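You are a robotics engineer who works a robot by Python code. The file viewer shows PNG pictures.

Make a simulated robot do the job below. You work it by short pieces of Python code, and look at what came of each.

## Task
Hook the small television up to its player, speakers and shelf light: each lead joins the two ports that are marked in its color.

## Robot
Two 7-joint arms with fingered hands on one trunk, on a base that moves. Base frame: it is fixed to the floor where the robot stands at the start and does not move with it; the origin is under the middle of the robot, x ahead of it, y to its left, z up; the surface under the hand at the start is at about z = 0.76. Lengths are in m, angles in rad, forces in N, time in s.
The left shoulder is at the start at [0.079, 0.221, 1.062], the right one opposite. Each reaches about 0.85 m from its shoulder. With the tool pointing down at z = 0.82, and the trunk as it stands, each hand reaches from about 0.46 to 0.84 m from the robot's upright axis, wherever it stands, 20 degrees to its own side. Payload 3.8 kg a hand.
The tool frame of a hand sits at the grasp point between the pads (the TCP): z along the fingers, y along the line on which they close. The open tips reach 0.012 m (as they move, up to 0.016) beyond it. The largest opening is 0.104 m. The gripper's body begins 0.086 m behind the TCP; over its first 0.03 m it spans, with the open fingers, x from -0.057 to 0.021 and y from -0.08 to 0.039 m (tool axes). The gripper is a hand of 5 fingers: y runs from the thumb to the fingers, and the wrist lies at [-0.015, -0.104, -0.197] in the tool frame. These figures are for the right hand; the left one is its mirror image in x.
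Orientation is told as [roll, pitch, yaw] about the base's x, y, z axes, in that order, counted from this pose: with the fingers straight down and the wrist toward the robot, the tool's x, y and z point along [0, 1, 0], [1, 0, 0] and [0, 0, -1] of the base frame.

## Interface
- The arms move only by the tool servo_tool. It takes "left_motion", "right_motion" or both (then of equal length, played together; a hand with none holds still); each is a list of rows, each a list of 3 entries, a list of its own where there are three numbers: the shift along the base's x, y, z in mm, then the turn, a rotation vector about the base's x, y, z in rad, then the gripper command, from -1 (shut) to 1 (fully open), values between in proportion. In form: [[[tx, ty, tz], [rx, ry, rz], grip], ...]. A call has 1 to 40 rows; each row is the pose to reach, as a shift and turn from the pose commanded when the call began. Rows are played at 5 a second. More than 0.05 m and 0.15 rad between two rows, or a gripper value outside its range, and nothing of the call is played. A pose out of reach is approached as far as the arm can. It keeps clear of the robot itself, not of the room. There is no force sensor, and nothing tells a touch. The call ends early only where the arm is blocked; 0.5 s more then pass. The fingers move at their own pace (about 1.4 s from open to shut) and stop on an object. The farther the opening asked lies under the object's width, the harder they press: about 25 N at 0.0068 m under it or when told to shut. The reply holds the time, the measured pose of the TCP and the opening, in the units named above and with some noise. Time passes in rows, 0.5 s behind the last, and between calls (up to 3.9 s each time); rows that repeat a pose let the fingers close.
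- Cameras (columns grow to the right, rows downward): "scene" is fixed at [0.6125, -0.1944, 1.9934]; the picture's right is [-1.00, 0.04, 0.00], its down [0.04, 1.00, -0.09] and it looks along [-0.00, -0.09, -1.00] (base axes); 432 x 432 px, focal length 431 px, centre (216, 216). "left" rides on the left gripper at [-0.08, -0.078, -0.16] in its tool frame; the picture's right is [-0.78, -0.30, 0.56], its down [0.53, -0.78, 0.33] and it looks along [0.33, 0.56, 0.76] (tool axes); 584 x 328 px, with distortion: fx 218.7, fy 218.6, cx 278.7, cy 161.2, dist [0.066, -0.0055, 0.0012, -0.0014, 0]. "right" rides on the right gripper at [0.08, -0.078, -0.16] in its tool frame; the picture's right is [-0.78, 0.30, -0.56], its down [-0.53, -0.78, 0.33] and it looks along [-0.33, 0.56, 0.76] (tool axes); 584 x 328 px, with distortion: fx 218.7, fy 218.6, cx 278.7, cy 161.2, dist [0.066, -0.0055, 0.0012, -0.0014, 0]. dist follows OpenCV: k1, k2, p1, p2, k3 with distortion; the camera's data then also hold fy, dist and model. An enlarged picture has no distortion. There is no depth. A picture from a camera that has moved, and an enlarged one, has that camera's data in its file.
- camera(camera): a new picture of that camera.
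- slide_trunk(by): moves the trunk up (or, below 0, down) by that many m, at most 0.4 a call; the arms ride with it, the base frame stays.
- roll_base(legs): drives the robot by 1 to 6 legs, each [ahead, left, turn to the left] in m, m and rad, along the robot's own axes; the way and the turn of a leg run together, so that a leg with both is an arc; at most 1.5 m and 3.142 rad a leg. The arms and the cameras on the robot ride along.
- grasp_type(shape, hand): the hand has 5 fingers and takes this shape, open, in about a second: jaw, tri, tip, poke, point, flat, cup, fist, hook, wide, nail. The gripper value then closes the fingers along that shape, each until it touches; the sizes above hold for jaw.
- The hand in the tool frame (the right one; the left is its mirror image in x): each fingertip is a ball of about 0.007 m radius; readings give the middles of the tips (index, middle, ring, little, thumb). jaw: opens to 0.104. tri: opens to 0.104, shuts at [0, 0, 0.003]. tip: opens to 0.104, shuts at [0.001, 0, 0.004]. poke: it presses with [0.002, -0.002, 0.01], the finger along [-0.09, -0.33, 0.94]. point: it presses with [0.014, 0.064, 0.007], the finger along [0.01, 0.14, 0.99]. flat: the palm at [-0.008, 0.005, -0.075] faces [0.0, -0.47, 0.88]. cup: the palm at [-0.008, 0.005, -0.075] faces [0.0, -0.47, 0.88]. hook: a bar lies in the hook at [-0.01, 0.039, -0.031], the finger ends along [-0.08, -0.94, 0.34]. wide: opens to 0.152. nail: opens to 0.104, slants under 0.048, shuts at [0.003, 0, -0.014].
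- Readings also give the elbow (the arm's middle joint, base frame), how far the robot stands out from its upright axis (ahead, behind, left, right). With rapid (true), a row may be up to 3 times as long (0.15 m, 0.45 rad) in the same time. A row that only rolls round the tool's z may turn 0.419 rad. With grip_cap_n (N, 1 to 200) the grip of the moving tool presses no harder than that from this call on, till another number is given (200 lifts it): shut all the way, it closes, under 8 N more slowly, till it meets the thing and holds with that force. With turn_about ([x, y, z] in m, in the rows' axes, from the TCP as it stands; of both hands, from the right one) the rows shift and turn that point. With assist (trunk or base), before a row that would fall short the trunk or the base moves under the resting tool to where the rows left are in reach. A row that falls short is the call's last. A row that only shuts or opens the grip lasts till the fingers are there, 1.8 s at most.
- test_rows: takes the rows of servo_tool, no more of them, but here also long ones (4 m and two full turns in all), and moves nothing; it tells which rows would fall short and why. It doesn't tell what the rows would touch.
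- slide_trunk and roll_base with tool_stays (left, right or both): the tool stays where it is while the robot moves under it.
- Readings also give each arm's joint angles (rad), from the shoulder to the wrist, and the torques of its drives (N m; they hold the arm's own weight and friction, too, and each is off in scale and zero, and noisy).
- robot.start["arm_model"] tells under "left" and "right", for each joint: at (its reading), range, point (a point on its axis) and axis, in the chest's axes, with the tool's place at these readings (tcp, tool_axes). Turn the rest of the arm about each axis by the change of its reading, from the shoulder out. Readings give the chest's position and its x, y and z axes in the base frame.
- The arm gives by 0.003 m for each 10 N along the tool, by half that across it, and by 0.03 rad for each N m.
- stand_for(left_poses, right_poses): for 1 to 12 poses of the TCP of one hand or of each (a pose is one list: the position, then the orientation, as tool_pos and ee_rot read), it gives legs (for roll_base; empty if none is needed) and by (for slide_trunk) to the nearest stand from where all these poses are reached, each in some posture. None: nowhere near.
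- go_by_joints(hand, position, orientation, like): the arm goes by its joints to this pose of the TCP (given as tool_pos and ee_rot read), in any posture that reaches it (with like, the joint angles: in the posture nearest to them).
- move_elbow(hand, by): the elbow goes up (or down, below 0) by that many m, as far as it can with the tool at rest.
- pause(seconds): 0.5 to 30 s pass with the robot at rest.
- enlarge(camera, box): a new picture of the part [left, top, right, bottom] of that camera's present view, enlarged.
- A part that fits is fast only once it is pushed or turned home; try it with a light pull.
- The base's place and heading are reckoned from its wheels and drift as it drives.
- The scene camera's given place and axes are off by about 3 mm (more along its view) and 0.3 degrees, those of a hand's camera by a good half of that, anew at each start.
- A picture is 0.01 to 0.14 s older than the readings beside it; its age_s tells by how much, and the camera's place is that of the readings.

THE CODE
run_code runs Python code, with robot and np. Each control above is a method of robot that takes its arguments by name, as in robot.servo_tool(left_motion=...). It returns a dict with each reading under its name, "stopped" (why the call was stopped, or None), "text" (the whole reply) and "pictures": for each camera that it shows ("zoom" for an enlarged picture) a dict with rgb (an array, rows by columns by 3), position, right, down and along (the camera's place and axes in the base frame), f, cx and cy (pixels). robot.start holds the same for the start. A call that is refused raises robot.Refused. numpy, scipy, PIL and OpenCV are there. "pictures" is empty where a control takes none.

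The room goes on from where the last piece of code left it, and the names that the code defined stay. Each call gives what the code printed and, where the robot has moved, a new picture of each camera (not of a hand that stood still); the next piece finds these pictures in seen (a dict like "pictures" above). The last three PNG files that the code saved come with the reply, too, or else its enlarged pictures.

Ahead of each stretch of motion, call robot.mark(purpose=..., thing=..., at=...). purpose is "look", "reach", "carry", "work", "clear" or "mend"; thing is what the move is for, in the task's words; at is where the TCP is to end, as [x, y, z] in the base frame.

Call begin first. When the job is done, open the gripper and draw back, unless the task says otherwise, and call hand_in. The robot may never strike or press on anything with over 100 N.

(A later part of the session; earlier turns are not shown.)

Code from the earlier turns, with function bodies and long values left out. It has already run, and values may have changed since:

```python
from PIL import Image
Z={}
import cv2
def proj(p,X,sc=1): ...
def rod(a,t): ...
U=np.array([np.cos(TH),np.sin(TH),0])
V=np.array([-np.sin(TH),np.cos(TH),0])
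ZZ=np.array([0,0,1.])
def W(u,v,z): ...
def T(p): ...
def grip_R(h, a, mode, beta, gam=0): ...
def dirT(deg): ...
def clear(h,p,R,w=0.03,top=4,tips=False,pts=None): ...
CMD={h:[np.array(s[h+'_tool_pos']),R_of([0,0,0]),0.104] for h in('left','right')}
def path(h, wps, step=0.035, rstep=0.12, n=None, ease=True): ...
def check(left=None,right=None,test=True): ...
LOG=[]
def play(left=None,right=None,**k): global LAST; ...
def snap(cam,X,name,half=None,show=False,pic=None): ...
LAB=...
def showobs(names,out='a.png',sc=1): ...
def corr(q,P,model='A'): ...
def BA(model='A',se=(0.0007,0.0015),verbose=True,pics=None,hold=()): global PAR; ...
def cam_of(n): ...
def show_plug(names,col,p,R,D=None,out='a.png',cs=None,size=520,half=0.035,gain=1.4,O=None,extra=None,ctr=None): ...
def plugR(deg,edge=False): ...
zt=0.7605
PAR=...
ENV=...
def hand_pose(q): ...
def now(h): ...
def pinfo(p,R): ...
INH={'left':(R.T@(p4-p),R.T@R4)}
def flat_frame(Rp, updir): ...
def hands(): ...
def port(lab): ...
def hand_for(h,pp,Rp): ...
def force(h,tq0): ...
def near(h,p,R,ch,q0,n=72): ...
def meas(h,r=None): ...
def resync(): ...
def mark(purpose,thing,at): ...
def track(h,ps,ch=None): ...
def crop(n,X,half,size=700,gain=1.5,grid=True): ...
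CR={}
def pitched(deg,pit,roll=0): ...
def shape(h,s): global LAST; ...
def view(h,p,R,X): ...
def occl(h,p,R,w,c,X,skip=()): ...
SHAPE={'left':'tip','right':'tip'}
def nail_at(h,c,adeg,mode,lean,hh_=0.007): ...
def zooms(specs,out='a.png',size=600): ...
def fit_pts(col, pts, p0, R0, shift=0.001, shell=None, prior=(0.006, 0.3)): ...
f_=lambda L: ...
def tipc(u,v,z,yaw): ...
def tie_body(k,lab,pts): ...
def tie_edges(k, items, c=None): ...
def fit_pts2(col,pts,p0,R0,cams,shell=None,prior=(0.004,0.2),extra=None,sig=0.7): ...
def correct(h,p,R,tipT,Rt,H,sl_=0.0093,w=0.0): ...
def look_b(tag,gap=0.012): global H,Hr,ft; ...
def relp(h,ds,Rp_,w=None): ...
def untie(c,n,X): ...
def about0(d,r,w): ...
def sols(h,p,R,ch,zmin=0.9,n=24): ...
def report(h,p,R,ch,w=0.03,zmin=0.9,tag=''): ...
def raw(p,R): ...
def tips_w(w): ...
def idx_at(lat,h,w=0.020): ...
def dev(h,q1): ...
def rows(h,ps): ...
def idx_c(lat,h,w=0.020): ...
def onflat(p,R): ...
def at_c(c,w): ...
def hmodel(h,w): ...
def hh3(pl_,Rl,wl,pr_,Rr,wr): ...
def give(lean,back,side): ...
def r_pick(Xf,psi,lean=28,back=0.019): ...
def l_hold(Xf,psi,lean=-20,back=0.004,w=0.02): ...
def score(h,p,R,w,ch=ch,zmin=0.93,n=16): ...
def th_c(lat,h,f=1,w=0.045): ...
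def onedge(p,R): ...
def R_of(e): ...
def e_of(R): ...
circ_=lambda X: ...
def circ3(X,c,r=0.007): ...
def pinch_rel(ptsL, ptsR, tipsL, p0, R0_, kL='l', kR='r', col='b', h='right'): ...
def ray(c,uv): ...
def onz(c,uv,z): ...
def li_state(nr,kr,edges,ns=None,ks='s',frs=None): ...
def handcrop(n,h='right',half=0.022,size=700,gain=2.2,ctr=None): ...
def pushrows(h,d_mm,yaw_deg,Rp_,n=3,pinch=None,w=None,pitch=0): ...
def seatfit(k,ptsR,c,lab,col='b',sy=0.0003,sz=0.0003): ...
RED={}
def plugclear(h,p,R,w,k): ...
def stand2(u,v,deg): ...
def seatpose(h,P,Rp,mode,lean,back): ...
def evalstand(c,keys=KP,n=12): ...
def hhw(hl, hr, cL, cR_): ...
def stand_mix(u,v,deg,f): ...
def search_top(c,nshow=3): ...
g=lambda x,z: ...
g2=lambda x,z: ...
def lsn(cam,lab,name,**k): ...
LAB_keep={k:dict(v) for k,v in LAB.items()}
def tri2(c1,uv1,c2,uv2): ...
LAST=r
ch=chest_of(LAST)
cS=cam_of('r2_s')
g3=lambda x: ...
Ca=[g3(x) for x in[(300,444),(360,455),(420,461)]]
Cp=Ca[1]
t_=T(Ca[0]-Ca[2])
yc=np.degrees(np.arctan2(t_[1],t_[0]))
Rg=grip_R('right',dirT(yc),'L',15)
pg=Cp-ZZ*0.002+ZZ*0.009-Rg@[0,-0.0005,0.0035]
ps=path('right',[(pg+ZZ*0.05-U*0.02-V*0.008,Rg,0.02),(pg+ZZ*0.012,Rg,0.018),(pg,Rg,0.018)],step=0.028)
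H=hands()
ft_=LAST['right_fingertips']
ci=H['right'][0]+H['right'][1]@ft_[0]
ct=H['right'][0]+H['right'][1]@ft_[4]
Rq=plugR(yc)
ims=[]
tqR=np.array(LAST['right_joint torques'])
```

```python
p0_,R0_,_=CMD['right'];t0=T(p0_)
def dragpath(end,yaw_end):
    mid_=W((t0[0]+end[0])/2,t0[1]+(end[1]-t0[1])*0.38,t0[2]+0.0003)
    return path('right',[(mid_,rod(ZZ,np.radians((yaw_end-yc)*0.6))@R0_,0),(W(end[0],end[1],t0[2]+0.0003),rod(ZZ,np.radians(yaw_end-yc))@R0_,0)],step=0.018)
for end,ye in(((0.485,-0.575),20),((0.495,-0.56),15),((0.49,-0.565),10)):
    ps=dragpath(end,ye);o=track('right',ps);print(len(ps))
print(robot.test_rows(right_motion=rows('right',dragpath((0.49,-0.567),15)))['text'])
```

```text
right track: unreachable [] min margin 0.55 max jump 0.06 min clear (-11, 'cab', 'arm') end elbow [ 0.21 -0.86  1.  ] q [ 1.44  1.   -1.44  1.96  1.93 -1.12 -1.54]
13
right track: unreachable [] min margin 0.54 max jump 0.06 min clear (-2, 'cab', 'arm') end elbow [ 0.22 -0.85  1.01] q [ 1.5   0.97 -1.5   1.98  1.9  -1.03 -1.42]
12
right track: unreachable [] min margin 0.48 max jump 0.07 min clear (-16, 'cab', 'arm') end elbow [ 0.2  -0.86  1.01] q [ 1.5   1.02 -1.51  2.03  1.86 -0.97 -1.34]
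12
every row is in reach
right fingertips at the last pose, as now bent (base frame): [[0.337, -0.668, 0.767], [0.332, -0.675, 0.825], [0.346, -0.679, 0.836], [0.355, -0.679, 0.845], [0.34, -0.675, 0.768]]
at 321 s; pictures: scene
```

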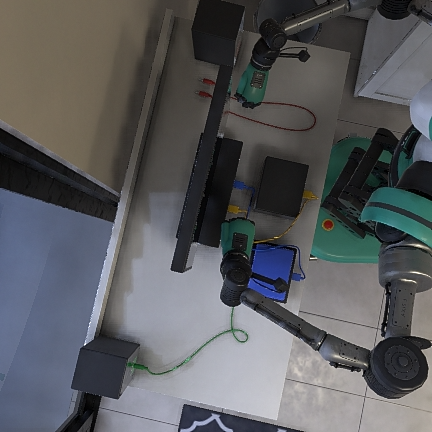

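```python
ql=now('left');qs=robot.camera(camera='scene')['pictures']['scene'];qs['cam']='scene'
r=robot.enlarge(camera='scene',box=[300,0,432,132]);qz=r['pictures']['zoom'];qz['cam']='scene'
Image.fromarray(np.concatenate([cv2.resize(np.clip(qz['rgb']*1.5,0,255).astype(np.uint8),(656,656)),cv2.resize(np.clip(ql['rgb']*1.8,0,255).astype(np.uint8),(1168,656))],1)).save('b.png')
print([k for k in Z if Z[k]['rgb'].shape[1]==584 and 'dist' in Z[k]][:10]);print(ql['position'])
```

```text
['g9_left', 'g9_right']
[ 0.4846 -0.1327  1.0585]
at 321 s; pictures: b.png
```

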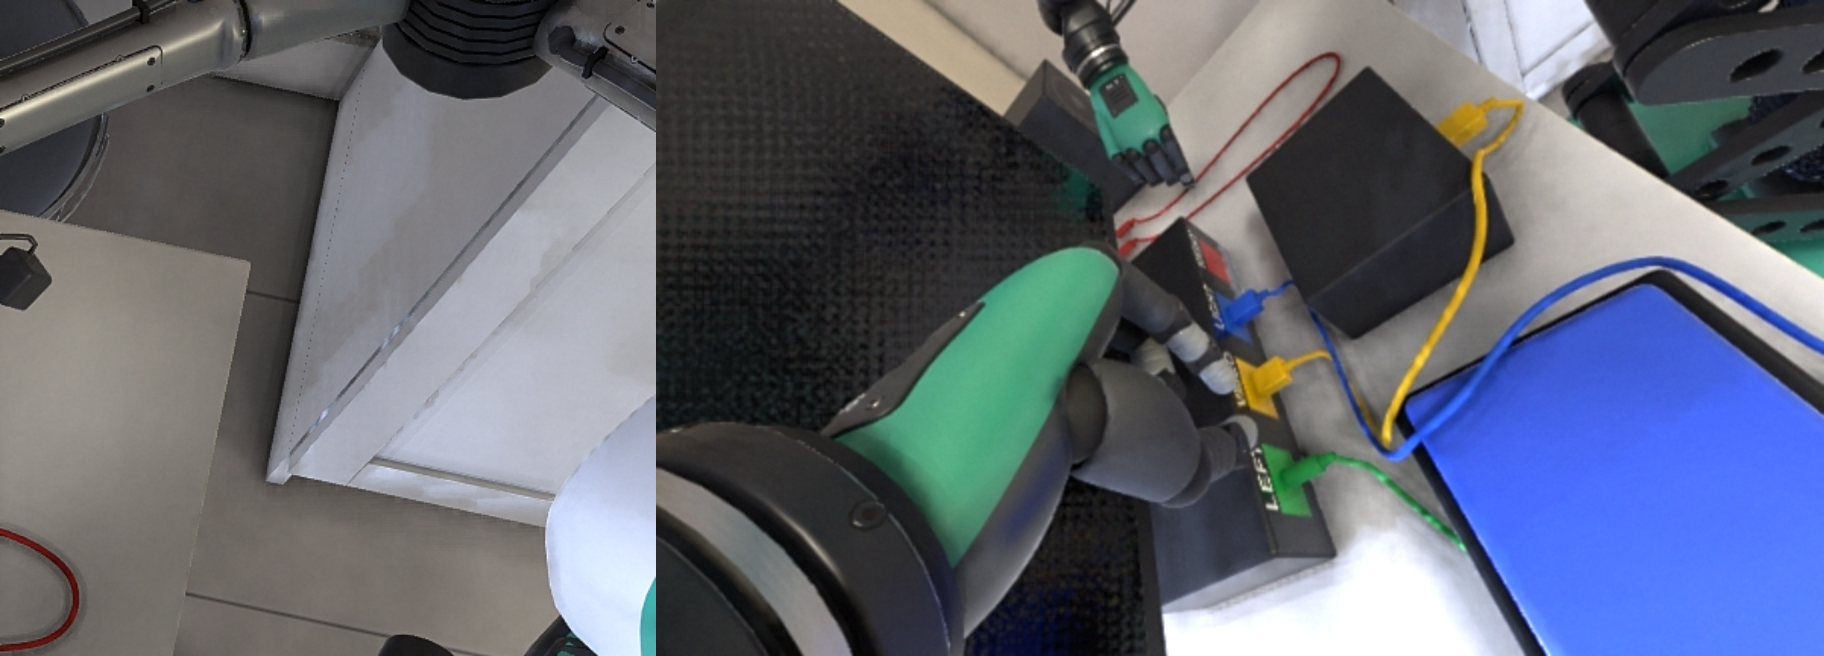

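```python
c=corr(qz,PAR);k=qz['rgb'].shape[0]/656
F=onz(c,np.array([270,482])*k,0);print('floor corner',np.round(T(F),3),'door bottom',np.round(T(onz(c,np.array([540,524])*k,0)),3),'back',np.round(T(onz(c,np.array([338,100])*k,0)),3))
for z in(0.6,0.8,0.9,1.0,1.1):print(z,np.round(proj(c,F+ZZ*z)[0]/k))
# top corner from the earlier left view at the hand-over: pixel (407,58)
q_=dict(ql);Hh=hand_pose(Z['o4_l']);cc=cam_of('o4_l');q2={'position':cc['position'],'right':cc['right'],'down':cc['down'],'along':cc['along'],'f':218.7,'fy':218.6,'cx':278.7,'cy':161.2,'dist':ql['dist']}
for z in(0.7,0.8,0.9,1.0,1.1):print(z,np.round(proj(q2,F+ZZ*z)[0]))
```

```text
floor corner [ 0.16  -0.898  0.   ] door bottom [-0.099 -0.91   0.   ] back [ 0.164 -1.288  0.   ]
0.6 [549. 160.]
0.8 [701. -15.]
0.9 [ 797. -126.]
1.0 [ 911. -257.]
1.1 [1049. -416.]
0.7 [450.  77.]
0.8 [439.  55.]
0.9 [427.  32.]
1.0 [415.   7.]
1.1 [403. -19.]
at 321 s; pictures: none, as the robot has not moved
```

```python
ENV['cab']=(-1,0.175,-2,-0.885,0,0.87)
ps=dragpath((0.488,-0.572),18);_=track('right',ps)
mark('work','red lead, drawn out from behind the television',ps[-1][0])
play(right=ps)
print(LAST['right_fingertips'][0],LAST['right_fingertips'][4])
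snap('scene',W(0.6,-0.52,zt),'r5_s',half=85);zooms({'s':('r5_s',W(0.6,-0.52,zt),0.24,1.6)},size=1000)
```

```text
right track: unreachable [] min margin 0.54 max jump 0.06 min clear (8, 'table', 'index') end elbow [ 0.21 -0.86  1.  ] q [ 1.45  1.   -1.45  1.97  1.92 -1.09 -1.5 ]
right T [ 0.49   -0.569   0.7735] err mm [2.  3.  3.9] rot [ 0.    -0.005 -0.003] w 0.0 q [ 1.36  0.98 -1.34  1.97  1.87 -1.13 -1.48] elb [ 0.21 -0.85  0.99]
[0.002, 0.0053, 0.0039] [-0.0036, -0.0021, 0.0014]
at 324 s; pictures: scene, right, a.png
```

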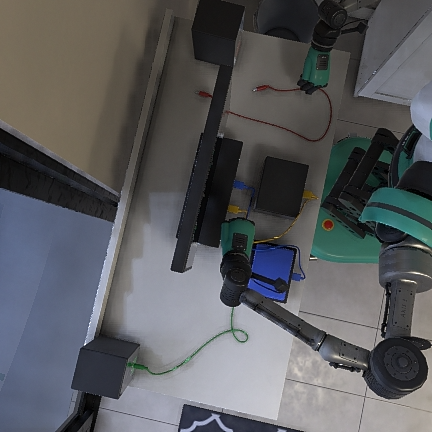

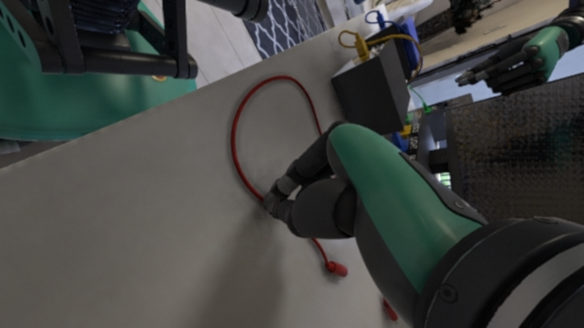

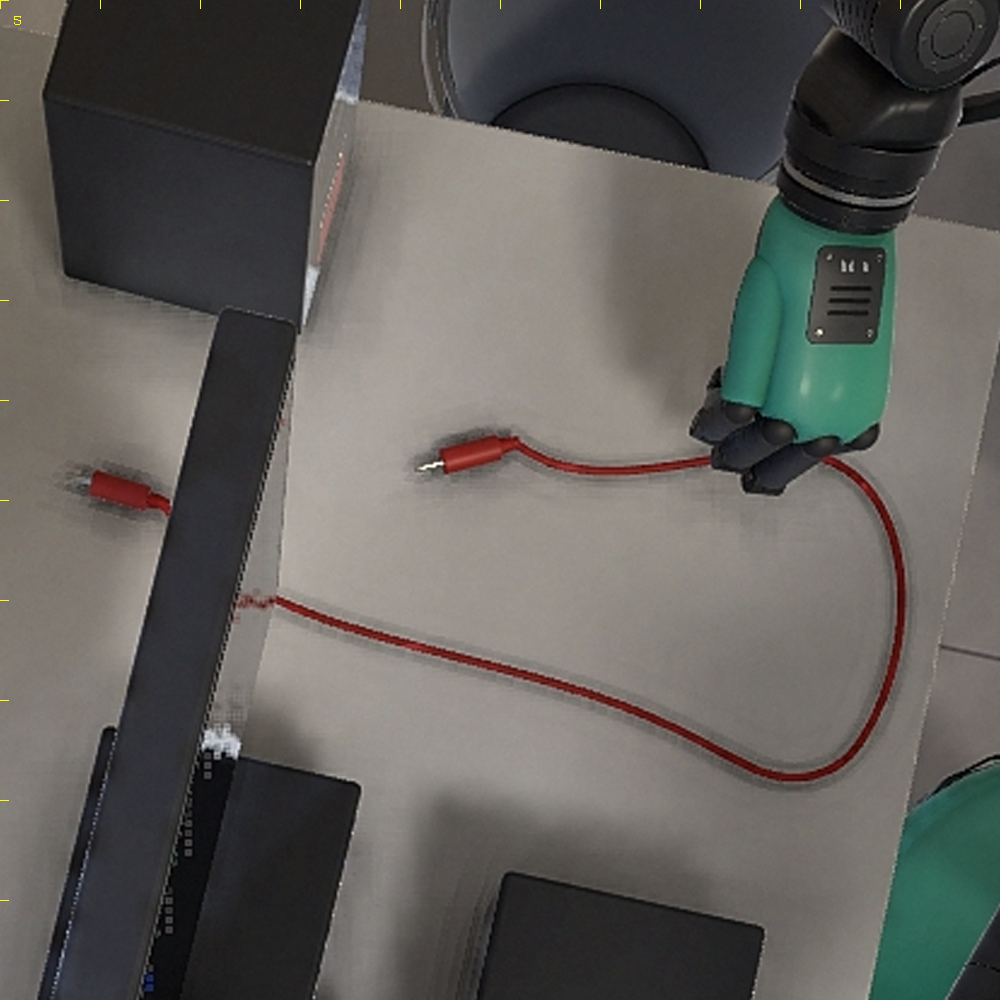

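```python
snap('scene',W(0.778,-0.485,0.766),'r6_sb',half=12);snap('scene',W(0.615,-0.537,0.766),'r6_sa',half=12)
zooms({'b':('r6_sb',W(0.778,-0.485,0.766),0.03,2.0),'a':('r6_sa',W(0.615,-0.537,0.766),0.03,2.0)},size=600)
SHAPE['right']='nail';f,yw=RED['B']
ENV['Rspk']=(0.709,0.829,-0.688,-0.581,0,0.928)
for lean,sk in((29,-25),(30,-24),(31,-22),(32,-22),(30,-20)):
    p,R=nail_at('right',f-dirT(yw)*0.0195,yw+sk,'L',lean)
    print(lean,sk,[f_([y for y in clear('right',p+d_,R,0.025,4) if y[1]!='table'][:2]) for d_ in(ZZ*0,ZZ*0.02,ZZ*0.02-U*0.04)])
SHAPE['right']='tip'
```

```text
29 -25 ['16:Rspk/wrist 25:screen/palm', '14:screen/palm 21:Rspk/wrist', '8:screen/palm 48:Rspk/wrist']
30 -24 ['17:Rspk/wrist 25:screen/palm', '13:screen/palm 21:Rspk/wrist', '8:screen/palm 49:Rspk/wrist']
31 -22 ['16:Rspk/wrist 26:screen/palm', '13:screen/palm 19:Rspk/wrist', '8:screen/palm 48:Rspk/wrist']
32 -22 ['18:Rspk/wrist 26:screen/palm', '13:screen/palm 22:Rspk/wrist', '8:screen/palm 50:Rspk/wrist']
30 -20 ['9:Rspk/wrist 27:screen/palm', '13:Rspk/wrist 14:screen/palm', '9:screen/palm 43:Rspk/wrist']
at 325 s; pictures: a.png
```

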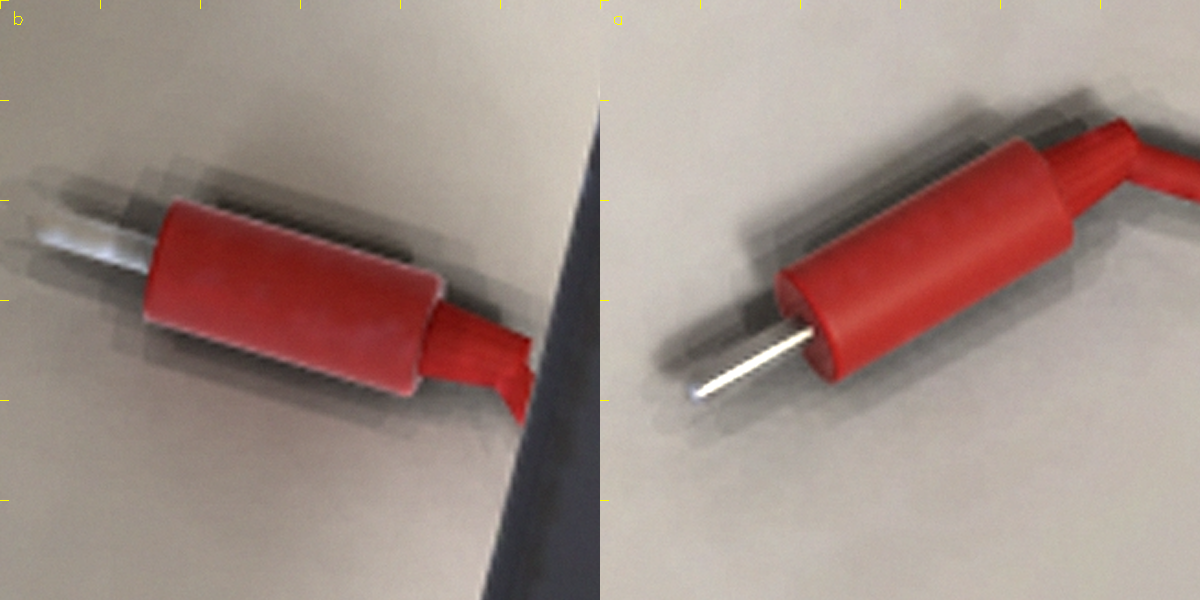

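```python
f,yw=RED['B'];LB,SKB=30,-23
SHAPE['right']='nail';pB,RB=nail_at('right',f-dirT(yw)*0.0195,yw+SKB,'L',LB);SHAPE['right']='tip'
p0_,R0_,_=CMD['right']
pS=W(0.60,-0.515,0.805)
ps=[(p0_+ZZ*0.002,R0_,0.016)];CMD_save=CMD['right'];CMD['right']=list(ps[0])
ps+=path('right',[(p0_+ZZ*0.022+U*0.006,R0_,0.03),(pS,RB,0.08)],step=0.03,rstep=0.11);CMD['right']=CMD_save
check(right=ps,test=False);_=track('right',ps)
mark('reach','red lead plug for the television',pB)
play(right=ps);shape('right','nail');SHAPE['right']='nail'
snap('right',f,'s1_r',half=30);snap('scene',W(0.615,-0.537,0.766),'s1_sa',half=12)
cB=cam_of('s1_r');show_plug(['s1_r'],'r',f,plugR(yw),out='a.png',size=700,gain=2.0,half=0.035)
```

```text
right 11 rows; min clear ((10, 'table', 'index'), 0)
right track: unreachable [] min margin 0.4 max jump 0.25 min clear (10, 'table', 'index') end elbow [ 0.28 -0.82  1.06] q [ 1.83  0.74 -1.83  2.08  0.86 -0.7   0.09]
right T [ 0.6022 -0.5131  0.8034] err mm [ 2.2  1.9 -1.6] rot [-0.003  0.002  0.   ] w 0.0777 q [ 1.38  0.74 -1.38  2.07  0.83 -0.92 -0.17] elb [ 0.27 -0.82  0.97]
shape nail None 0.0955
at 329 s; pictures: scene, right, a.png
```

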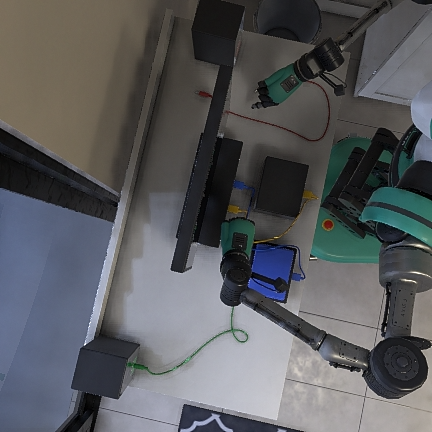

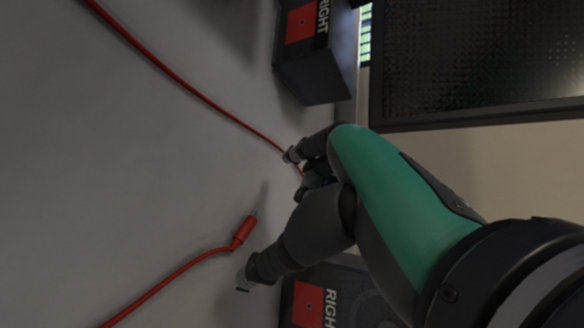

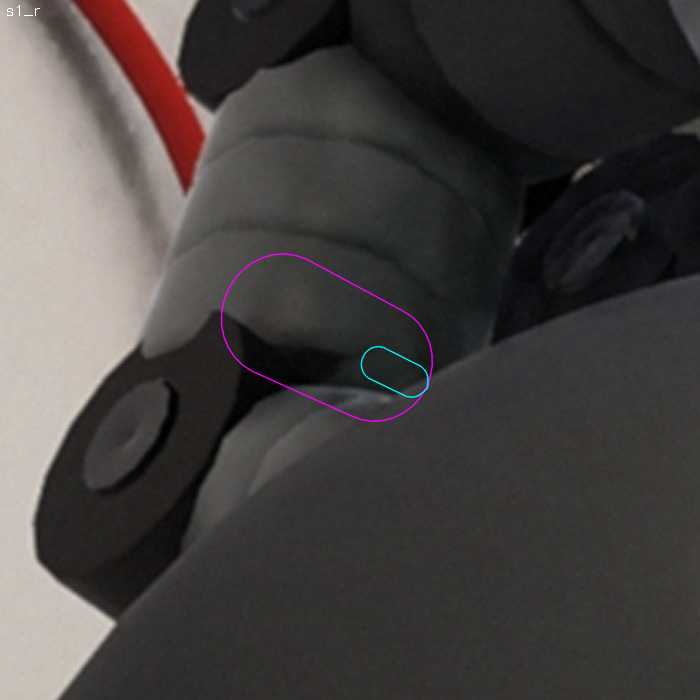

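```python
print(lsn('right','tvr','s1_r_tvr',half=28,search=30),lsn('right','spkR','s1_r_spk',half=40,search=30,edges=(0,2,3)))
print(lsn('left','tvr','s1_l_tvr',half=20,search=30))
showobs(['s1_r_tvr','s1_r_spk'])
_=BA(se=(0.0008,0.0012),verbose=False)
for k in('li','pl','spkL'):LAB[k]=LAB_keep[k]
print(np.round(PAR[('b',2)]*1000,2),{k:(np.round(T(LAB[k]['c']),4),round(LAB[k]['yaw'],2)) for k in('tvr','spkR')})
```

```text
{0: 30, 1: 30, 2: 30, 3: 30} {0: 28, 2: 30, 3: 30}
{0: 30, 1: 30, 2: 30, 3: 30}
model A cost 38.4 n 462
[-0.23 -0.42 -7.79] {'tvr': (array([ 0.6379, -0.3066,  0.7971]), np.float64(-1.31)), 'spkR': (array([ 0.7076, -0.6282,  0.797 ]), np.float64(-3.47))}
at 332 s; pictures: a.png
```

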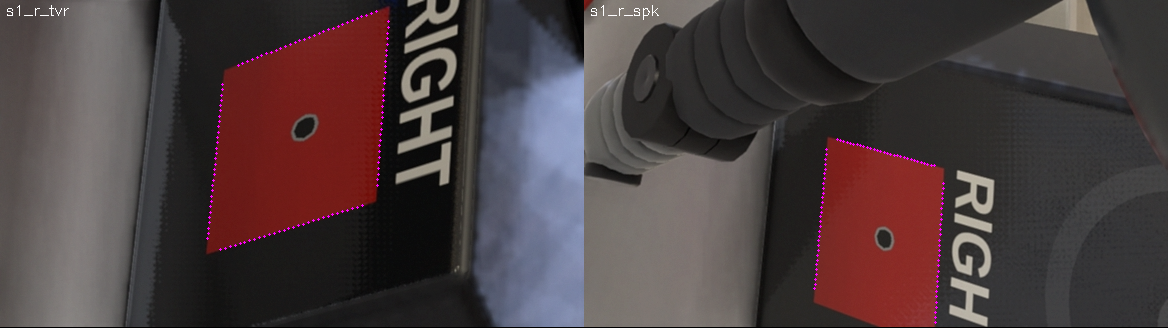

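```python
Ps,as_=port('spkR');Rs_=plugR(LAB['spkR']['yaw']);Pt,at_=port('tvr');Rt_=plugR(LAB['tvr']['yaw'])
print('hole px tvr',np.round(proj(cam_of('s1_r_tvr'),Pt)[0],1),'spk',np.round(proj(cam_of('s1_r_spk'),Ps)[0],1),'(seen 305,127.5 / 300,238.5)')
resync();CMD['right'][1]=RB
Rq=plugR(yw+SKB)
wr=[(W(0.67,-0.505,0.785),RB,0.045),(pB-U*0.04-V*0.009+ZZ*0.018,RB,0.028),(pB-V*0.002+ZZ*0.014,RB,0.026),(pB+ZZ*0.005,RB,0.026)]
ps=path('right',wr,step=0.02)
print([clear('right',p,R,w,2)[0 if clear('right',p,R,w,2)[0][1]!='table' else 1][0] for p,R,w in ps]);check(right=ps);_=track('right',ps)
```

```text
hole px tvr [305.2 128.5] spk [300.2 238.6] (seen 305,127.5 / 300,238.5)
[58, 52, 47, 42, 33, 23, 20, 18, 16, 16, 17, 16]
right 12 rows; min clear ((5, 'table', 'thumb'), 11)
every row is in reach
right fingertips at the last pose, as now bent (base frame): [[0.675, -0.628, 0.759], [0.623, -0.66, 0.808], [0.628, -0.669, 0.823], [0.631, -0.674, 0.835], [0.599, -0.712, 0.761]]
right track: unreachable [] min margin 0.5 max jump 0.12 min clear (5, 'table', 'thumb') end elbow [ 0.36 -0.67  0.92] q [ 1.24  0.12 -1.02  1.14  0.87 -0.89 -0.78]
at 334 s; pictures: scene
```

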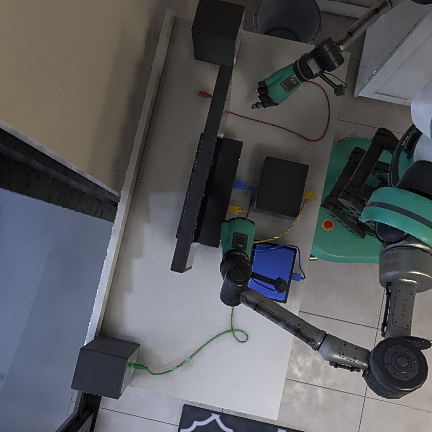

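```python
wr=[(W(0.665,-0.505,0.792),RB,0.03),(pB-U*0.04-V*0.009+ZZ*0.019,RB,0.026),(pB-V*0.002+ZZ*0.015,RB,0.026),(pB+ZZ*0.005,RB,0.026)]
ps=path('right',wr,step=0.018)
ps=[(p,R,min(w,[0.07,0.05,0.035,0.028][i]) if i<4 else w) for i,(p,R,w) in enumerate(ps)]
play(right=ps)
Xc=f-dirT(yw)*0.015
snap('right',Xc,'s2_r',half=45);snap('left',Xc,'s2_l',half=16);snap('scene',Xc,'s2_s',half=14)
H=hands();ft_=LAST['right_fingertips'];ci=H['right'][0]+H['right'][1]@ft_[0];ct=H['right'][0]+H['right'][1]@ft_[4];Rp_=plugR(yw)
print(ft_[0],ft_[4],np.round(1000*Rp_.T@(ci-f),1),np.round(1000*Rp_.T@(ct-f),1))
ims=[]
for n in('s2_r','s2_l','s2_s'):
    c=cam_of(n);show_plug([n],'r',f,Rp_,out='b.png',size=620,gain=2.0,half=0.035,extra=[(circ3(ci,c),(0,255,0),True),(circ3(ct,c),(0,255,0),True)],ctr=Xc);ims.append(np.array(Image.open('b.png')))
Image.fromarray(np.concatenate(ims,1)).save('b.png')
```

```text
right T [ 0.7803 -0.4894  0.7619] err mm [-0.4 -1.  -0.4] rot [-0.002 -0.    -0.   ] w 0.0265 q [ 1.47  0.21 -1.41  1.15  1.12 -0.71 -0.61] elb [ 0.38 -0.7   0.97]
[0.0021, 0.0201, -0.0144] [0.0013, -0.0219, -0.0143] [-13.6  16.9   7.4] [-29.3 -22.1   7.8]
at 339 s; pictures: scene, right, b.png
```

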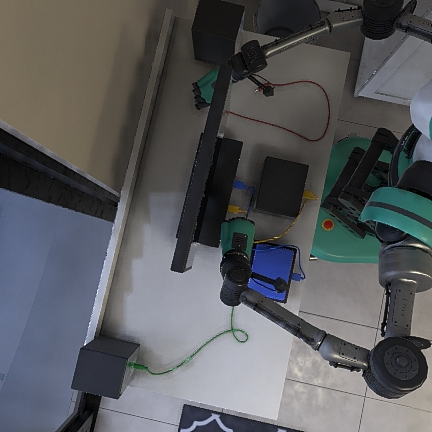

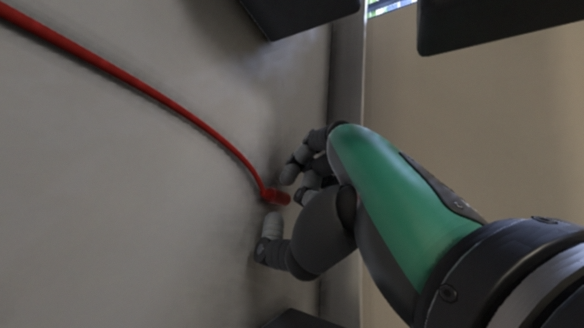

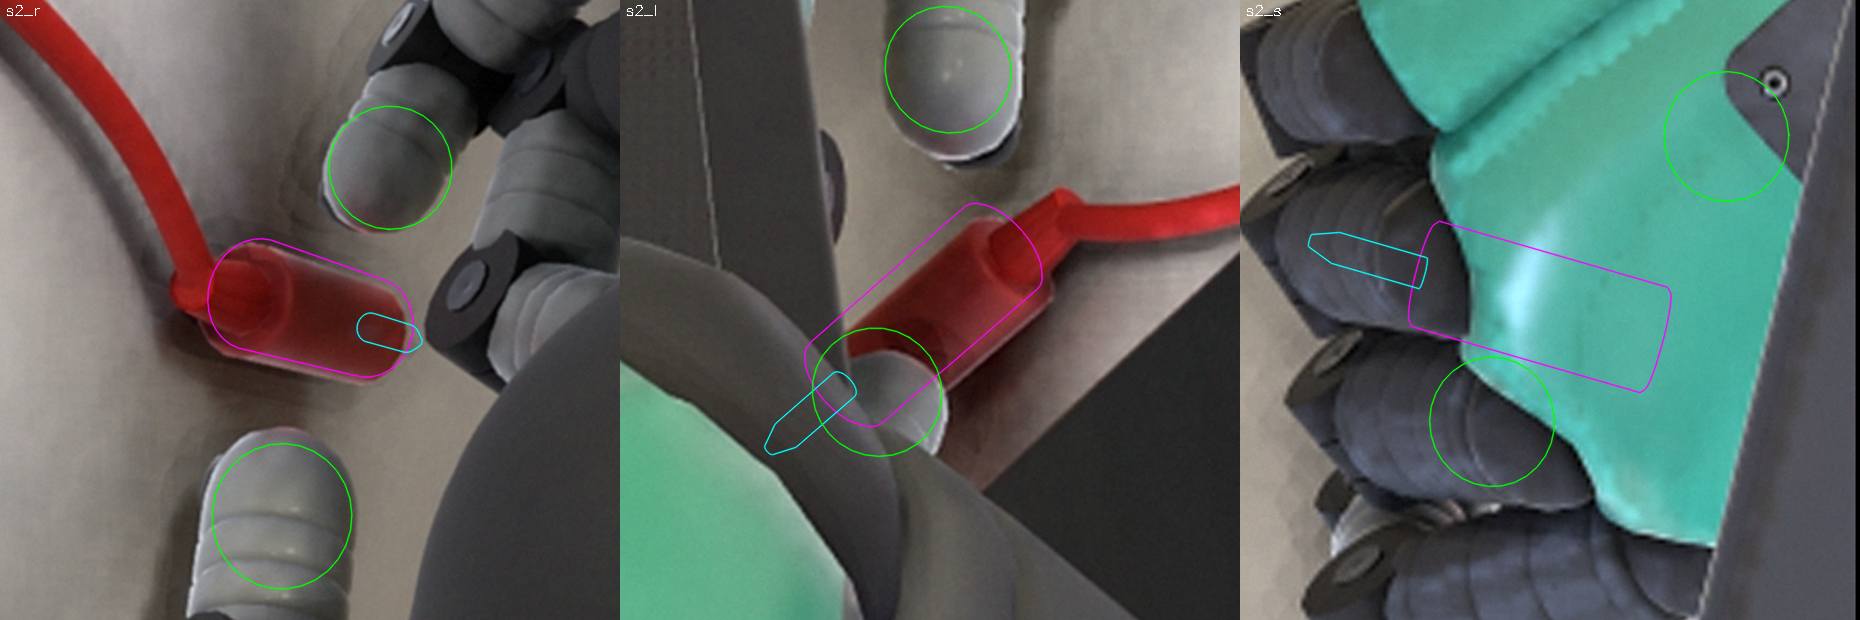

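```python
for l in LOG:
    if 'left_tool_pos' in l and l.get('left_shape')=='nail' and l['left_tool_pos'][2]<0.765:
        R=R_of(l['left_ee_rot']);p=np.array(l['left_tool_pos']);ft=l['left_fingertips']
        print(l['clock'],p[2],'lean',round(np.degrees(np.arcsin(abs(R[2,0]))),1),'w',l['left_width'],'tip h',[round(1000*((p+R@ft[i])[2]-zt),1) for i in(0,4)],ft[0],ft[4])
p,R=meas('right');print('now',p[2],[round(1000*((p+R@ft_[i])[2]-zt),1) for i in(0,4)])
```

```text
61.6 0.7629 lean 22.2 w 0.0221 tip h [np.float64(15.6), np.float64(17.0)] [-0.0027, 0.0187, -0.0132] [-0.0018, -0.0191, -0.015]
64.0 0.7539 lean 15.9 w 0.022 tip h [np.float64(6.3), np.float64(8.3)] [-0.0028, 0.0186, -0.0126] [-0.0018, -0.0191, -0.015]
64.7 0.7534 lean 15.9 w 0.0225 tip h [np.float64(5.9), np.float64(7.7)] [-0.0028, 0.0186, -0.0126] [-0.0018, -0.0191, -0.015]
65.4 0.7535 lean 15.9 w 0.0113 tip h [np.float64(6.3), np.float64(7.7)] [-0.0034, 0.0105, -0.0128] [-0.0027, -0.0148, -0.0146]
110.6 0.7529 lean 14.0 w 0.0229 tip h [np.float64(6.8), np.float64(8.8)] [-0.0033, 0.0176, -0.014] [-0.0021, -0.0191, -0.0164]
111.5 0.7533 lean 14.2 w 0.0139 tip h [np.float64(7.1), np.float64(9.0)] [-0.0039, 0.012, -0.0138] [-0.003, -0.0136, -0.0159]
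149.3 0.7606 lean 8.7 w 0.0212 tip h [np.float64(12.3), np.float64(14.5)] [-0.0017, 0.0185, -0.0127] [-0.0025, -0.0193, -0.0149]
150.8 0.7609 lean 8.7 w 0.0079 tip h [np.float64(13.5), np.float64(15.6)] [-0.0043, 0.0095, -0.0139] [-0.003, -0.0132, -0.0158]
now 0.7619 [np.float64(12.8), np.float64(13.1)]
at 339 s; pictures: none, as the robot has not moved
```

```python
for l in LOG:
    if 'left_tool_pos' in l and 124<l['clock']<186:
        R=R_of(l['left_ee_rot']);p=np.array(l['left_tool_pos']);ft=l['left_fingertips']
        print(l['clock'],np.round(p,4),l['left_shape'],'lean',round(np.degrees(np.arcsin(R[2,0])),1),'w',l['left_width'],'tip h',[round(1000*float((p+R@ft[i])[2]-zt),1) for i in(0,4)],ft[0],ft[4],'|',l['right_shape'],l['right_tool_pos'][2],l['right_width'])
print(INH['left'])
```

```text
128.5 [0.8201 0.1098 0.8353] nail lean -14.8 w 0.024 tip h [88.4, 90.4] [-0.0028, 0.02, -0.0133] [-0.003, -0.0191, -0.0154] | tip 0.9267 0.0
131.2 [0.8197 0.1096 0.8355] nail lean -15.0 w 0.024 tip h [88.5, 90.7] [-0.0028, 0.02, -0.0133] [-0.003, -0.0191, -0.0154] | tip 0.7767 0.0
133.6 [0.8195 0.1108 0.8342] nail lean -15.1 w 0.024 tip h [87.2, 89.4] [-0.0028, 0.02, -0.0133] [-0.003, -0.0191, -0.0154] | tip 0.7797 0.0358
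134.9 [0.8195 0.1107 0.8345] nail lean -15.1 w 0.024 tip h [87.5, 89.7] [-0.0028, 0.02, -0.0133] [-0.003, -0.0191, -0.0154] | tip 0.8225 0.0791
138.6 [0.8372 0.1059 0.7854] nail lean -15.1 w 0.024 tip h [38.4, 40.6] [-0.0028, 0.02, -0.0133] [-0.003, -0.0191, -0.0154] | tip 0.8903 0.0316
140.1 [0.8355 0.105  0.7852] nail lean -14.9 w 0.0073 tip h [39.2, 41.1] [-0.0038, 0.0086, -0.014] [-0.0032, -0.0121, -0.0161] | tip 0.8902 0.0316
141.0 [0.8413 0.105  0.7851] nail lean -14.9 w 0.0064 tip h [39.1, 40.5] [-0.0038, 0.0086, -0.014] [-0.0011, -0.0106, -0.0162] | tip 0.8907 0.0316
141.8 [0.8369 0.1042 0.7845] nail lean -15.1 w 0.006 tip h [38.5, 39.6] [-0.0038, 0.0086, -0.014] [-0.0036, -0.011, -0.0152] | tip 0.8909 0.0316
143.7 [0.8119 0.105  0.8319] nail lean -14.6 w 0.0257 tip h [85.8, 86.6] [-0.0017, 0.0196, -0.0142] [-0.0021, -0.0204, -0.0154] | tip 0.89 0.0316
148.1 [ 0.6449 -0.0863  0.7968] nail lean 8.8 w 0.0242 tip h [50.1, 51.3] [-0.0026, 0.0192, -0.0144] [-0.0021, -0.0204, -0.0154] | tip 0.8904 0.0316
149.3 [ 0.6446 -0.0852  0.7606] nail lean 8.7 w 0.0212 tip h [12.3, 14.5] [-0.0017, 0.0185, -0.0127] [-0.0025, -0.0193, -0.0149] | tip 0.8904 0.0316
150.8 [ 0.6412 -0.0859  0.7609] nail lean 8.7 w 0.0079 tip h [13.5, 15.6] [-0.0043, 0.0095, -0.0139] [-0.003, -0.0132, -0.0158] | tip 0.8904 0.0316
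151.9 [ 0.6424 -0.0862  0.7979] nail lean 8.8 w 0.0073 tip h [50.5, 52.6] [-0.0047, 0.0101, -0.014] [-0.003, -0.0132, -0.0158] | tip 0.8903 0.0316
154.8 [ 0.567  -0.2443  0.7972] nail lean 24.1 w 0.0069 tip h [47.5, 49.4] [-0.0034, 0.0092, -0.0133] [-0.0015, -0.0131, -0.0146] | tip 0.8903 0.0316
155.8 [ 0.5689 -0.2416  0.7912] nail lean 23.9 w 0.0069 tip h [41.5, 43.4] [-0.0034, 0.0092, -0.0133] [-0.0015, -0.0131, -0.0146] | tip 0.8902 0.0316
157.0 [ 0.5753 -0.2456  0.7896] nail lean 26.0 w 0.0069 tip h [39.9, 41.3] [-0.0041, 0.0089, -0.014] [-0.0033, -0.0127, -0.0152] | tip 0.8904 0.0316
158.1 [ 0.5799 -0.248   0.7897] nail lean 25.8 w 0.0054 tip h [39.7, 40.6] [-0.004, 0.0083, -0.0136] [-0.0037, -0.0128, -0.0145] | tip 0.8915 0.0316
161.2 [ 0.5669 -0.2432  0.7879] nail lean 26.0 w 0.0035 tip h [38.0, 39.6] [-0.0037, 0.0071, -0.0136] [-0.0036, -0.0094, -0.0154] | tip 0.8895 0.0316
162.5 [ 0.5756 -0.2449  0.7883] nail lean 25.8 w 0.0045 tip h [40.0, 40.1] [-0.0037, 0.0061, -0.0153] [-0.0025, -0.0113, -0.0149] | tip 0.8904 0.0316
163.5 [ 0.5752 -0.2435  0.7882] nail lean 26.1 w 0.0013 tip h [38.6, 40.2] [-0.0054, 0.005, -0.0148] [-0.0035, -0.0095, -0.0157] | tip 0.8887 0.0316
164.4 [ 0.5729 -0.2439  0.7888] nail lean 26.0 w 0.0001 tip h [36.5, 42.0] [-0.0075, 0.005, -0.0128] [-0.0009, -0.0104, -0.0157] | tip 0.8897 0.0316
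166.3 [ 0.5753 -0.2358  0.8395] nail lean 24.2 w 0.0241 tip h [92.5, 91.6] [-0.0018, 0.0188, -0.0149] [-0.0019, -0.0201, -0.0155] | tip 0.8904 0.0316
170.6 [ 0.7896 -0.1802  0.8156] nail lean -49.2 w 0.0241 tip h [66.2, 66.7] [-0.0018, 0.0188, -0.0149] [-0.0019, -0.0201, -0.0155] | tip 0.8903 0.0316
171.5 [ 0.7896 -0.18    0.8157] tip lean -49.2 w 0.0927 tip h [53.1, 54.6] [-0.0002, 0.0548, 0.0035] [-0.0011, -0.0578, 0.0022] | tip 0.8904 0.0316
176.7 [ 0.7812 -0.1996  0.7759] tip lean -49.2 w 0.0219 tip h [12.2, 13.6] [0.0007, 0.0166, 0.004] [0.0002, -0.0177, 0.0026] | tip 0.8904 0.0316
178.1 [ 0.7809 -0.202   0.7776] tip lean -49.2 w 0.008 tip h [15.6, 14.8] [-0.001, 0.009, 0.0035] [0.001, -0.0115, 0.0023] | tip 0.8904 0.0316
179.2 [ 0.7874 -0.1851  0.8135] tip lean -48.9 w 0.0052 tip h [52.4, 47.9] [-0.0015, 0.008, 0.0027] [0.004, -0.0108, 0.0032] | tip 0.8905 0.0316
183.1 [ 0.5955 -0.0955  0.9602] tip lean -6.4 w 0.0043 tip h [191.1, 208.3] [-0.0015, 0.0079, 0.0039] [0.0003, -0.0117, 0.0033] | tip 0.9973 0.0316
(array([-0.0112, -0.004 ,  0.0247]), array([[-0.6503, -0.7547,  0.0871],
       [-0.105 , -0.0243, -0.9942],
       [ 0.7524, -0.6556, -0.0634]]))
at 339 s; pictures: none, as the robot has not moved
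```

```python
tqR=np.array(LAST['right_joint torques'])
play(right=relp('right',[(2,2.4,-2.5)],Rp_,w=0.024)+relp('right',[(2,2.4,-7.2)]*2,Rp_,w=0.023))
print(force('right',tqR)[0]);p,R=meas('right');ft_=LAST['right_fingertips'];print([round(1000*((p+R@ft_[i])[2]-zt),1) for i in(0,4)])
play(right=relp('right',[(0,0,0)]*4,Rp_,w=0.0),grip_cap_n=5)
p,R=meas('right');ft_=LAST['right_fingertips'];print(ft_[0],ft_[4],[round(1000*((p+R@ft_[i])[2]-zt),1) for i in(0,4)])
snap('right',Xc,'s3_r',half=45);snap('left',Xc,'s3_l',half=16)
zooms({'r':('s3_r',Xc,0.035,2.2),'l':('s3_l',Xc,0.035,2.2)},size=800)
```

```text
right T [ 0.7817 -0.4877  0.7577] err mm [-1.1 -1.5  2.6] rot [-0.    -0.002 -0.002] w 0.0226 q [ 1.46  0.19 -1.41  1.12  1.12 -0.7  -0.62] elb [ 0.38 -0.7   0.97]
[-1.5  0.1 -2.1]
[np.float64(8.2), np.float64(9.6)]
right T [ 0.7814 -0.4868  0.7577] err mm [-1.5 -0.6  2.6] rot [-0.001 -0.001 -0.001] w 0.0103 q [ 1.46  0.19 -1.41  1.12  1.12 -0.7  -0.62] elb [ 0.38 -0.7   0.97]
[0.0044, 0.0111, -0.0137] [0.0033, -0.0125, -0.0161] [np.float64(6.8), np.float64(9.5)]
at 341 s; pictures: scene, right, a.png
```

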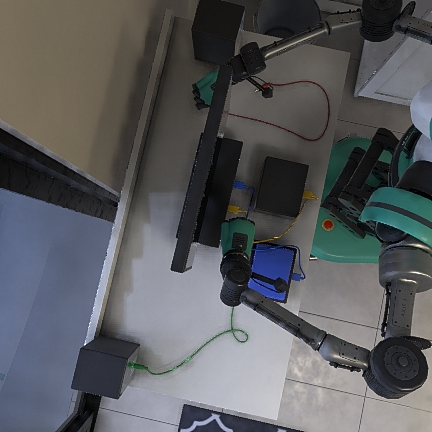

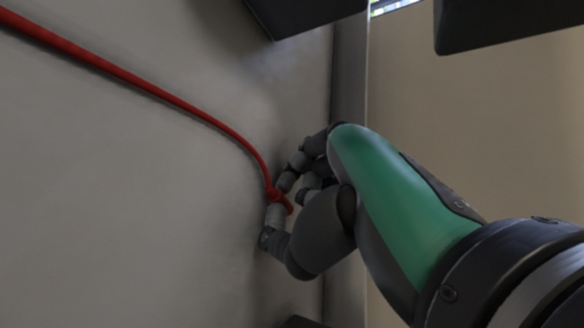

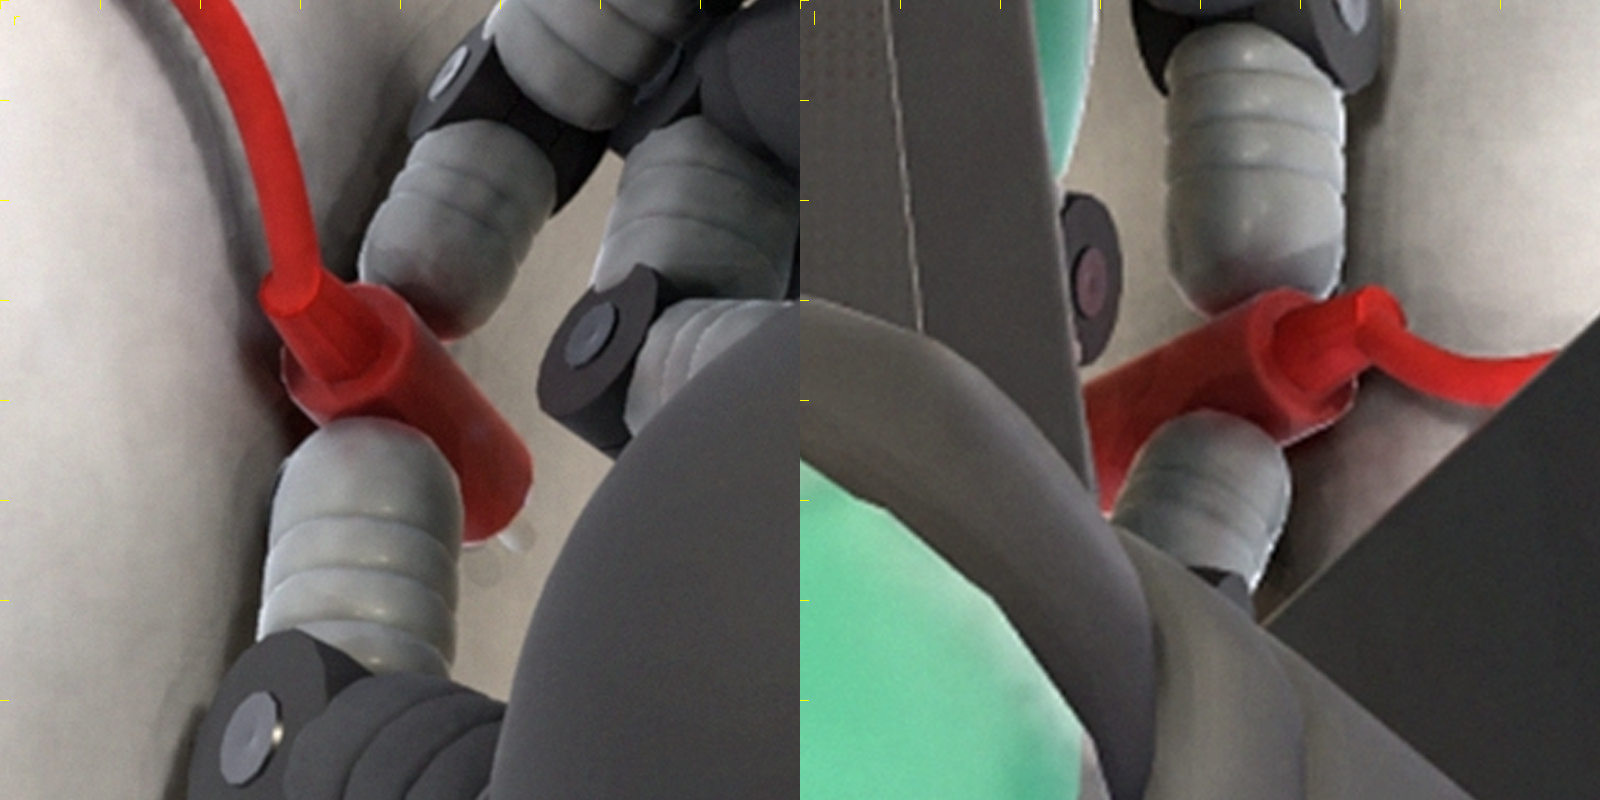

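```python
pts={'r':[(355,283),(392,290),(420,320),(480,393),(525,450),(532,480),(515,520),(470,543),(282,360),(290,395),(315,425)],
'l':[(285,385),(350,350),(420,315),(470,290),(500,290),(553,385),(545,415),(490,443),(305,513)]}
sh={'r':[(500,540),(515,553),(533,540),(527,522)]}
pg0=f-dirT(yw)*0.0195+dirT(yw+SKB)*0.021
pB1,RB1=fit_pts('r',pts,pg0,plugR(yw+SKB),shift=[0.0005,0.0015],shell=sh)
print(pinfo(pB1,RB1));cs=fit_pts.cs
ph_,Rh_=hand_pose(Z['s3_r']);ph_=ph_+untie(cs['s3_r'],'s3_r',pB1);Rf=flat_frame(RB1,ZZ) if False else RB1
a=RB1[:,0];l_=np.cross(ZZ,a);l_/=np.linalg.norm(l_);Rf=np.array([a,l_,np.cross(a,l_)]).T
print('index',np.round(1000*Rf.T@(ph_+Rh_@ft_[0]-pB1),1),'thumb',np.round(1000*Rf.T@(ph_+Rh_@ft_[4]-pB1),1),'lean',np.degrees(np.arcsin(Rh_[:,2]@a)),'skew',np.degrees(np.arcsin(Rh_[:,1]@a)))
show_plug(['s3_r','s3_l'],'r',pB1,RB1,out='b.png',size=600,gain=2.2,half=0.03,cs=cs)
```

```text
res [ 0.2  0.7  0.8  0.2 -0.4  0.3  0.3 -1.4 -0.6  0.4  1.9 -0.6  0.6  0.8  0.9  0.8 -1.   1.6  1.3  0.6 -1.5  1.5  0.3 -1.2] shifts [0.13 0.26 1.16 2.78] sd [0.78 0.52 0.59] [8.2 0.4 0.3]
front [ 0.7892 -0.4919  0.7683] yaw -24.1 pitch 0.1 roll 9.4
index [-18.4  13.7   0.2] thumb [-20.1  -9.9   2.8] lean 29.956411490205763 skew 3.658675857152906
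at 341 s; pictures: b.png
```

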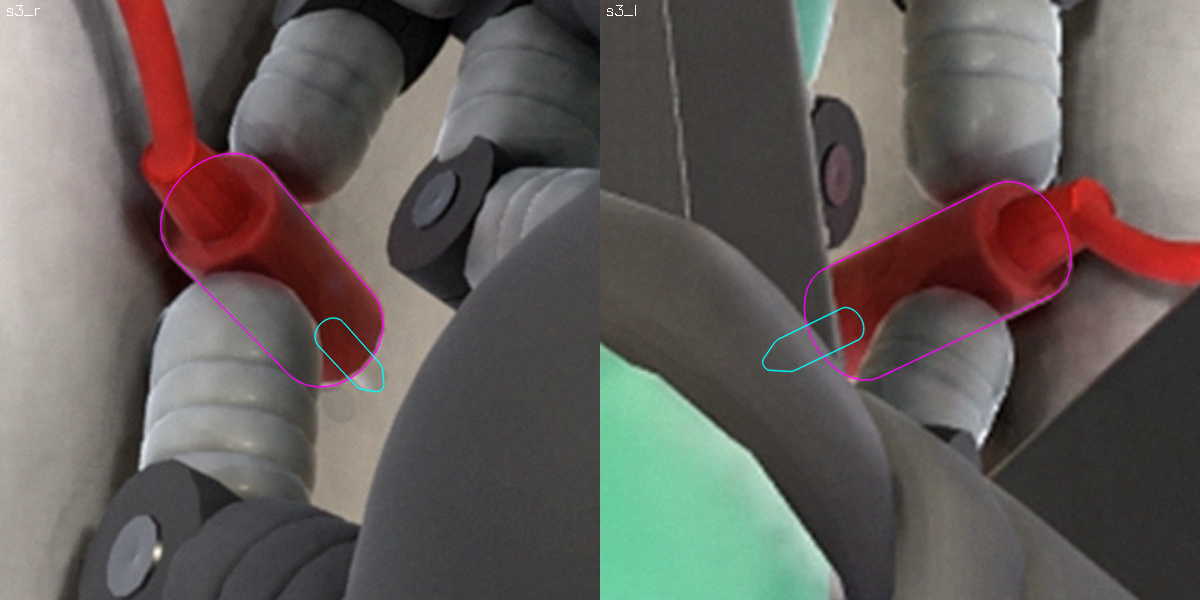

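```python
INH['right']=(Rh_.T@(pB1-ph_),Rh_.T@Rf);ENV['player']=(0.446,0.568,-0.3245,-0.175,0,0.835)
for so in(0.012,0.008,0.004,0,-0.008,-0.0133):
    for yy in(0,8,-8):
        Rq=plugR(LAB['tvr']['yaw']+yy);p,R=hand_for('right',Pt-at_*so-Rq[:,0]*0.0133,Rq)
        print(so,yy,f_([y for y in clear('right',p,R,0.011,5) if y[1]!='table'][:3]))
```

```text
0.012 0 -5:player/index 9:bplug/index 17:tvbase/little
0.012 8 -10:player/index 16:bplug/index 18:tvbase/little
0.012 -8 -10:player/thumb 4:bplug/index 14:tvbase/ring
0.008 0 -5:player/thumb 7:bplug/index 13:tvbase/ring
0.008 8 -6:player/index 14:bplug/index 15:tvbase/little
0.008 -8 -10:player/thumb 4:bplug/index 10:tvbase/ring
0.004 0 -4:player/thumb 7:bplug/index 9:tvbase/ring
0.004 8 -4:player/index 12:bplug/index 12:tvbase/ring
0.004 -8 -8:player/thumb 4:bplug/index 6:tvbase/ring
0 0 -2:player/thumb 5:tvbase/ring 7:bplug/index
0 8 -1:player/index 8:tvbase/ring 11:bplug/index
0 -8 -5:player/thumb 2:tvbase/ring 4:bplug/index
-0.008 0 -3:tvbase/ring 2:player/thumb 7:bplug/index
-0.008 8 0:tvbase/ring 5:player/index 11:bplug/index
-0.008 -8 -6:tvbase/ring 0:player/thumb 4:bplug/index
-0.0133 0 -8:tvbase/ring 6:player/thumb 7:bplug/index
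-0.0133 8 -5:tvbase/ring 9:player/index 11:bplug/index
-0.0133 -8 -8:tvbase/ring 4:bplug/index 4:player/thumb
at 341 s; pictures: none, as the robot has not moved
```

```python
for ro in(0,15,25,35,45):
    s=''
    for so in(0.010,0.004,-0.008):
        Rq=pitched(LAB['tvr']['yaw'],0,ro);p,R=hand_for('right',Pt-at_*so-Rq[:,0]*0.0133,Rq)
        s+=' | '+f_(clear('right',p,R,0.011,2))
    x=near('right',p,R,ch,np.array(LAST['right_joint angles']));vw=view('right',p,R,Pt)
    p,R=hand_for('right',Pt-at_*0.003-Rq[:,0]*0.0133,Rq);cl_=cam_of('s3_l')['position']
    print(ro,s,round(x[0],2),np.round(x[1],1),vw[2],'occl own',occl('right',p,R,0.011,W(*view('right',p,R,Pt)[2]),Pt,skip=('cam',)),'left',occl('right',p,R,0.011,cl_,Pt),'scene',occl('right',p,R,0.011,cam_of('r5_s')['position'],Pt-at_*0.003))
```

```text
0  | -5:player/thumb 8:bplug/index | -4:player/thumb 7:bplug/index | -3:tvbase/ring 2:player/thumb 0.57 [ 1.4  0.2 -1.5  1.7  1.  -0.8 -0.4] [ 0.468 -0.369  0.888] occl own (np.float64(-3.9), 'thumb') left (np.float64(6.6), 'ring') scene (np.float64(1.2), 'little')
15  | -1:player/thumb 16:tvbase/ring | -1:player/thumb 10:tvbase/ring | -1:tvbase/ring 4:player/thumb 0.68 [ 1.3  0.3 -1.4  1.7  1.  -0.6 -0.5] [ 0.468 -0.39   0.868] occl own (np.float64(-4.1), 'thumb') left (np.float64(12.2), 'mid') scene (np.float64(8.2), 'ring')
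25  | 4:player/thumb 15:tvbase/little | 4:player/thumb 9:tvbase/little | -1:tvbase/ring 8:player/thumb 0.73 [ 1.2  0.3 -1.4  1.7  1.2 -0.4 -0.6] [ 0.468 -0.401  0.852] occl own (np.float64(-4.1), 'thumb') left (np.float64(12.9), 'index') scene (np.float64(9.5), 'ring')
35  | 8:player/index 13:tvbase/little | 7:tvbase/little 9:player/palm | -3:tvbase/little 10:player/palm 0.75 [ 1.1  0.3 -1.3  1.7  1.5 -0.3 -1. ] [ 0.468 -0.408  0.834] occl own (np.float64(-4.1), 'thumb') left (np.float64(12.0), 'index') scene (np.float64(13.0), 'ring')
45  | 8:player/palm 10:table/thumb | 5:tvbase/little 8:player/palm | -5:tvbase/little 9:player/palm 0.73 [ 1.5  0.4 -1.8  1.6  1.   0.3 -0.1] [ 0.467 -0.413  0.815] occl own (np.float64(-3.8), 'thumb') left (np.float64(12.6), 'index') scene (np.float64(17.7), 'ring')
at 341 s; pictures: none, as the robot has not moved
```

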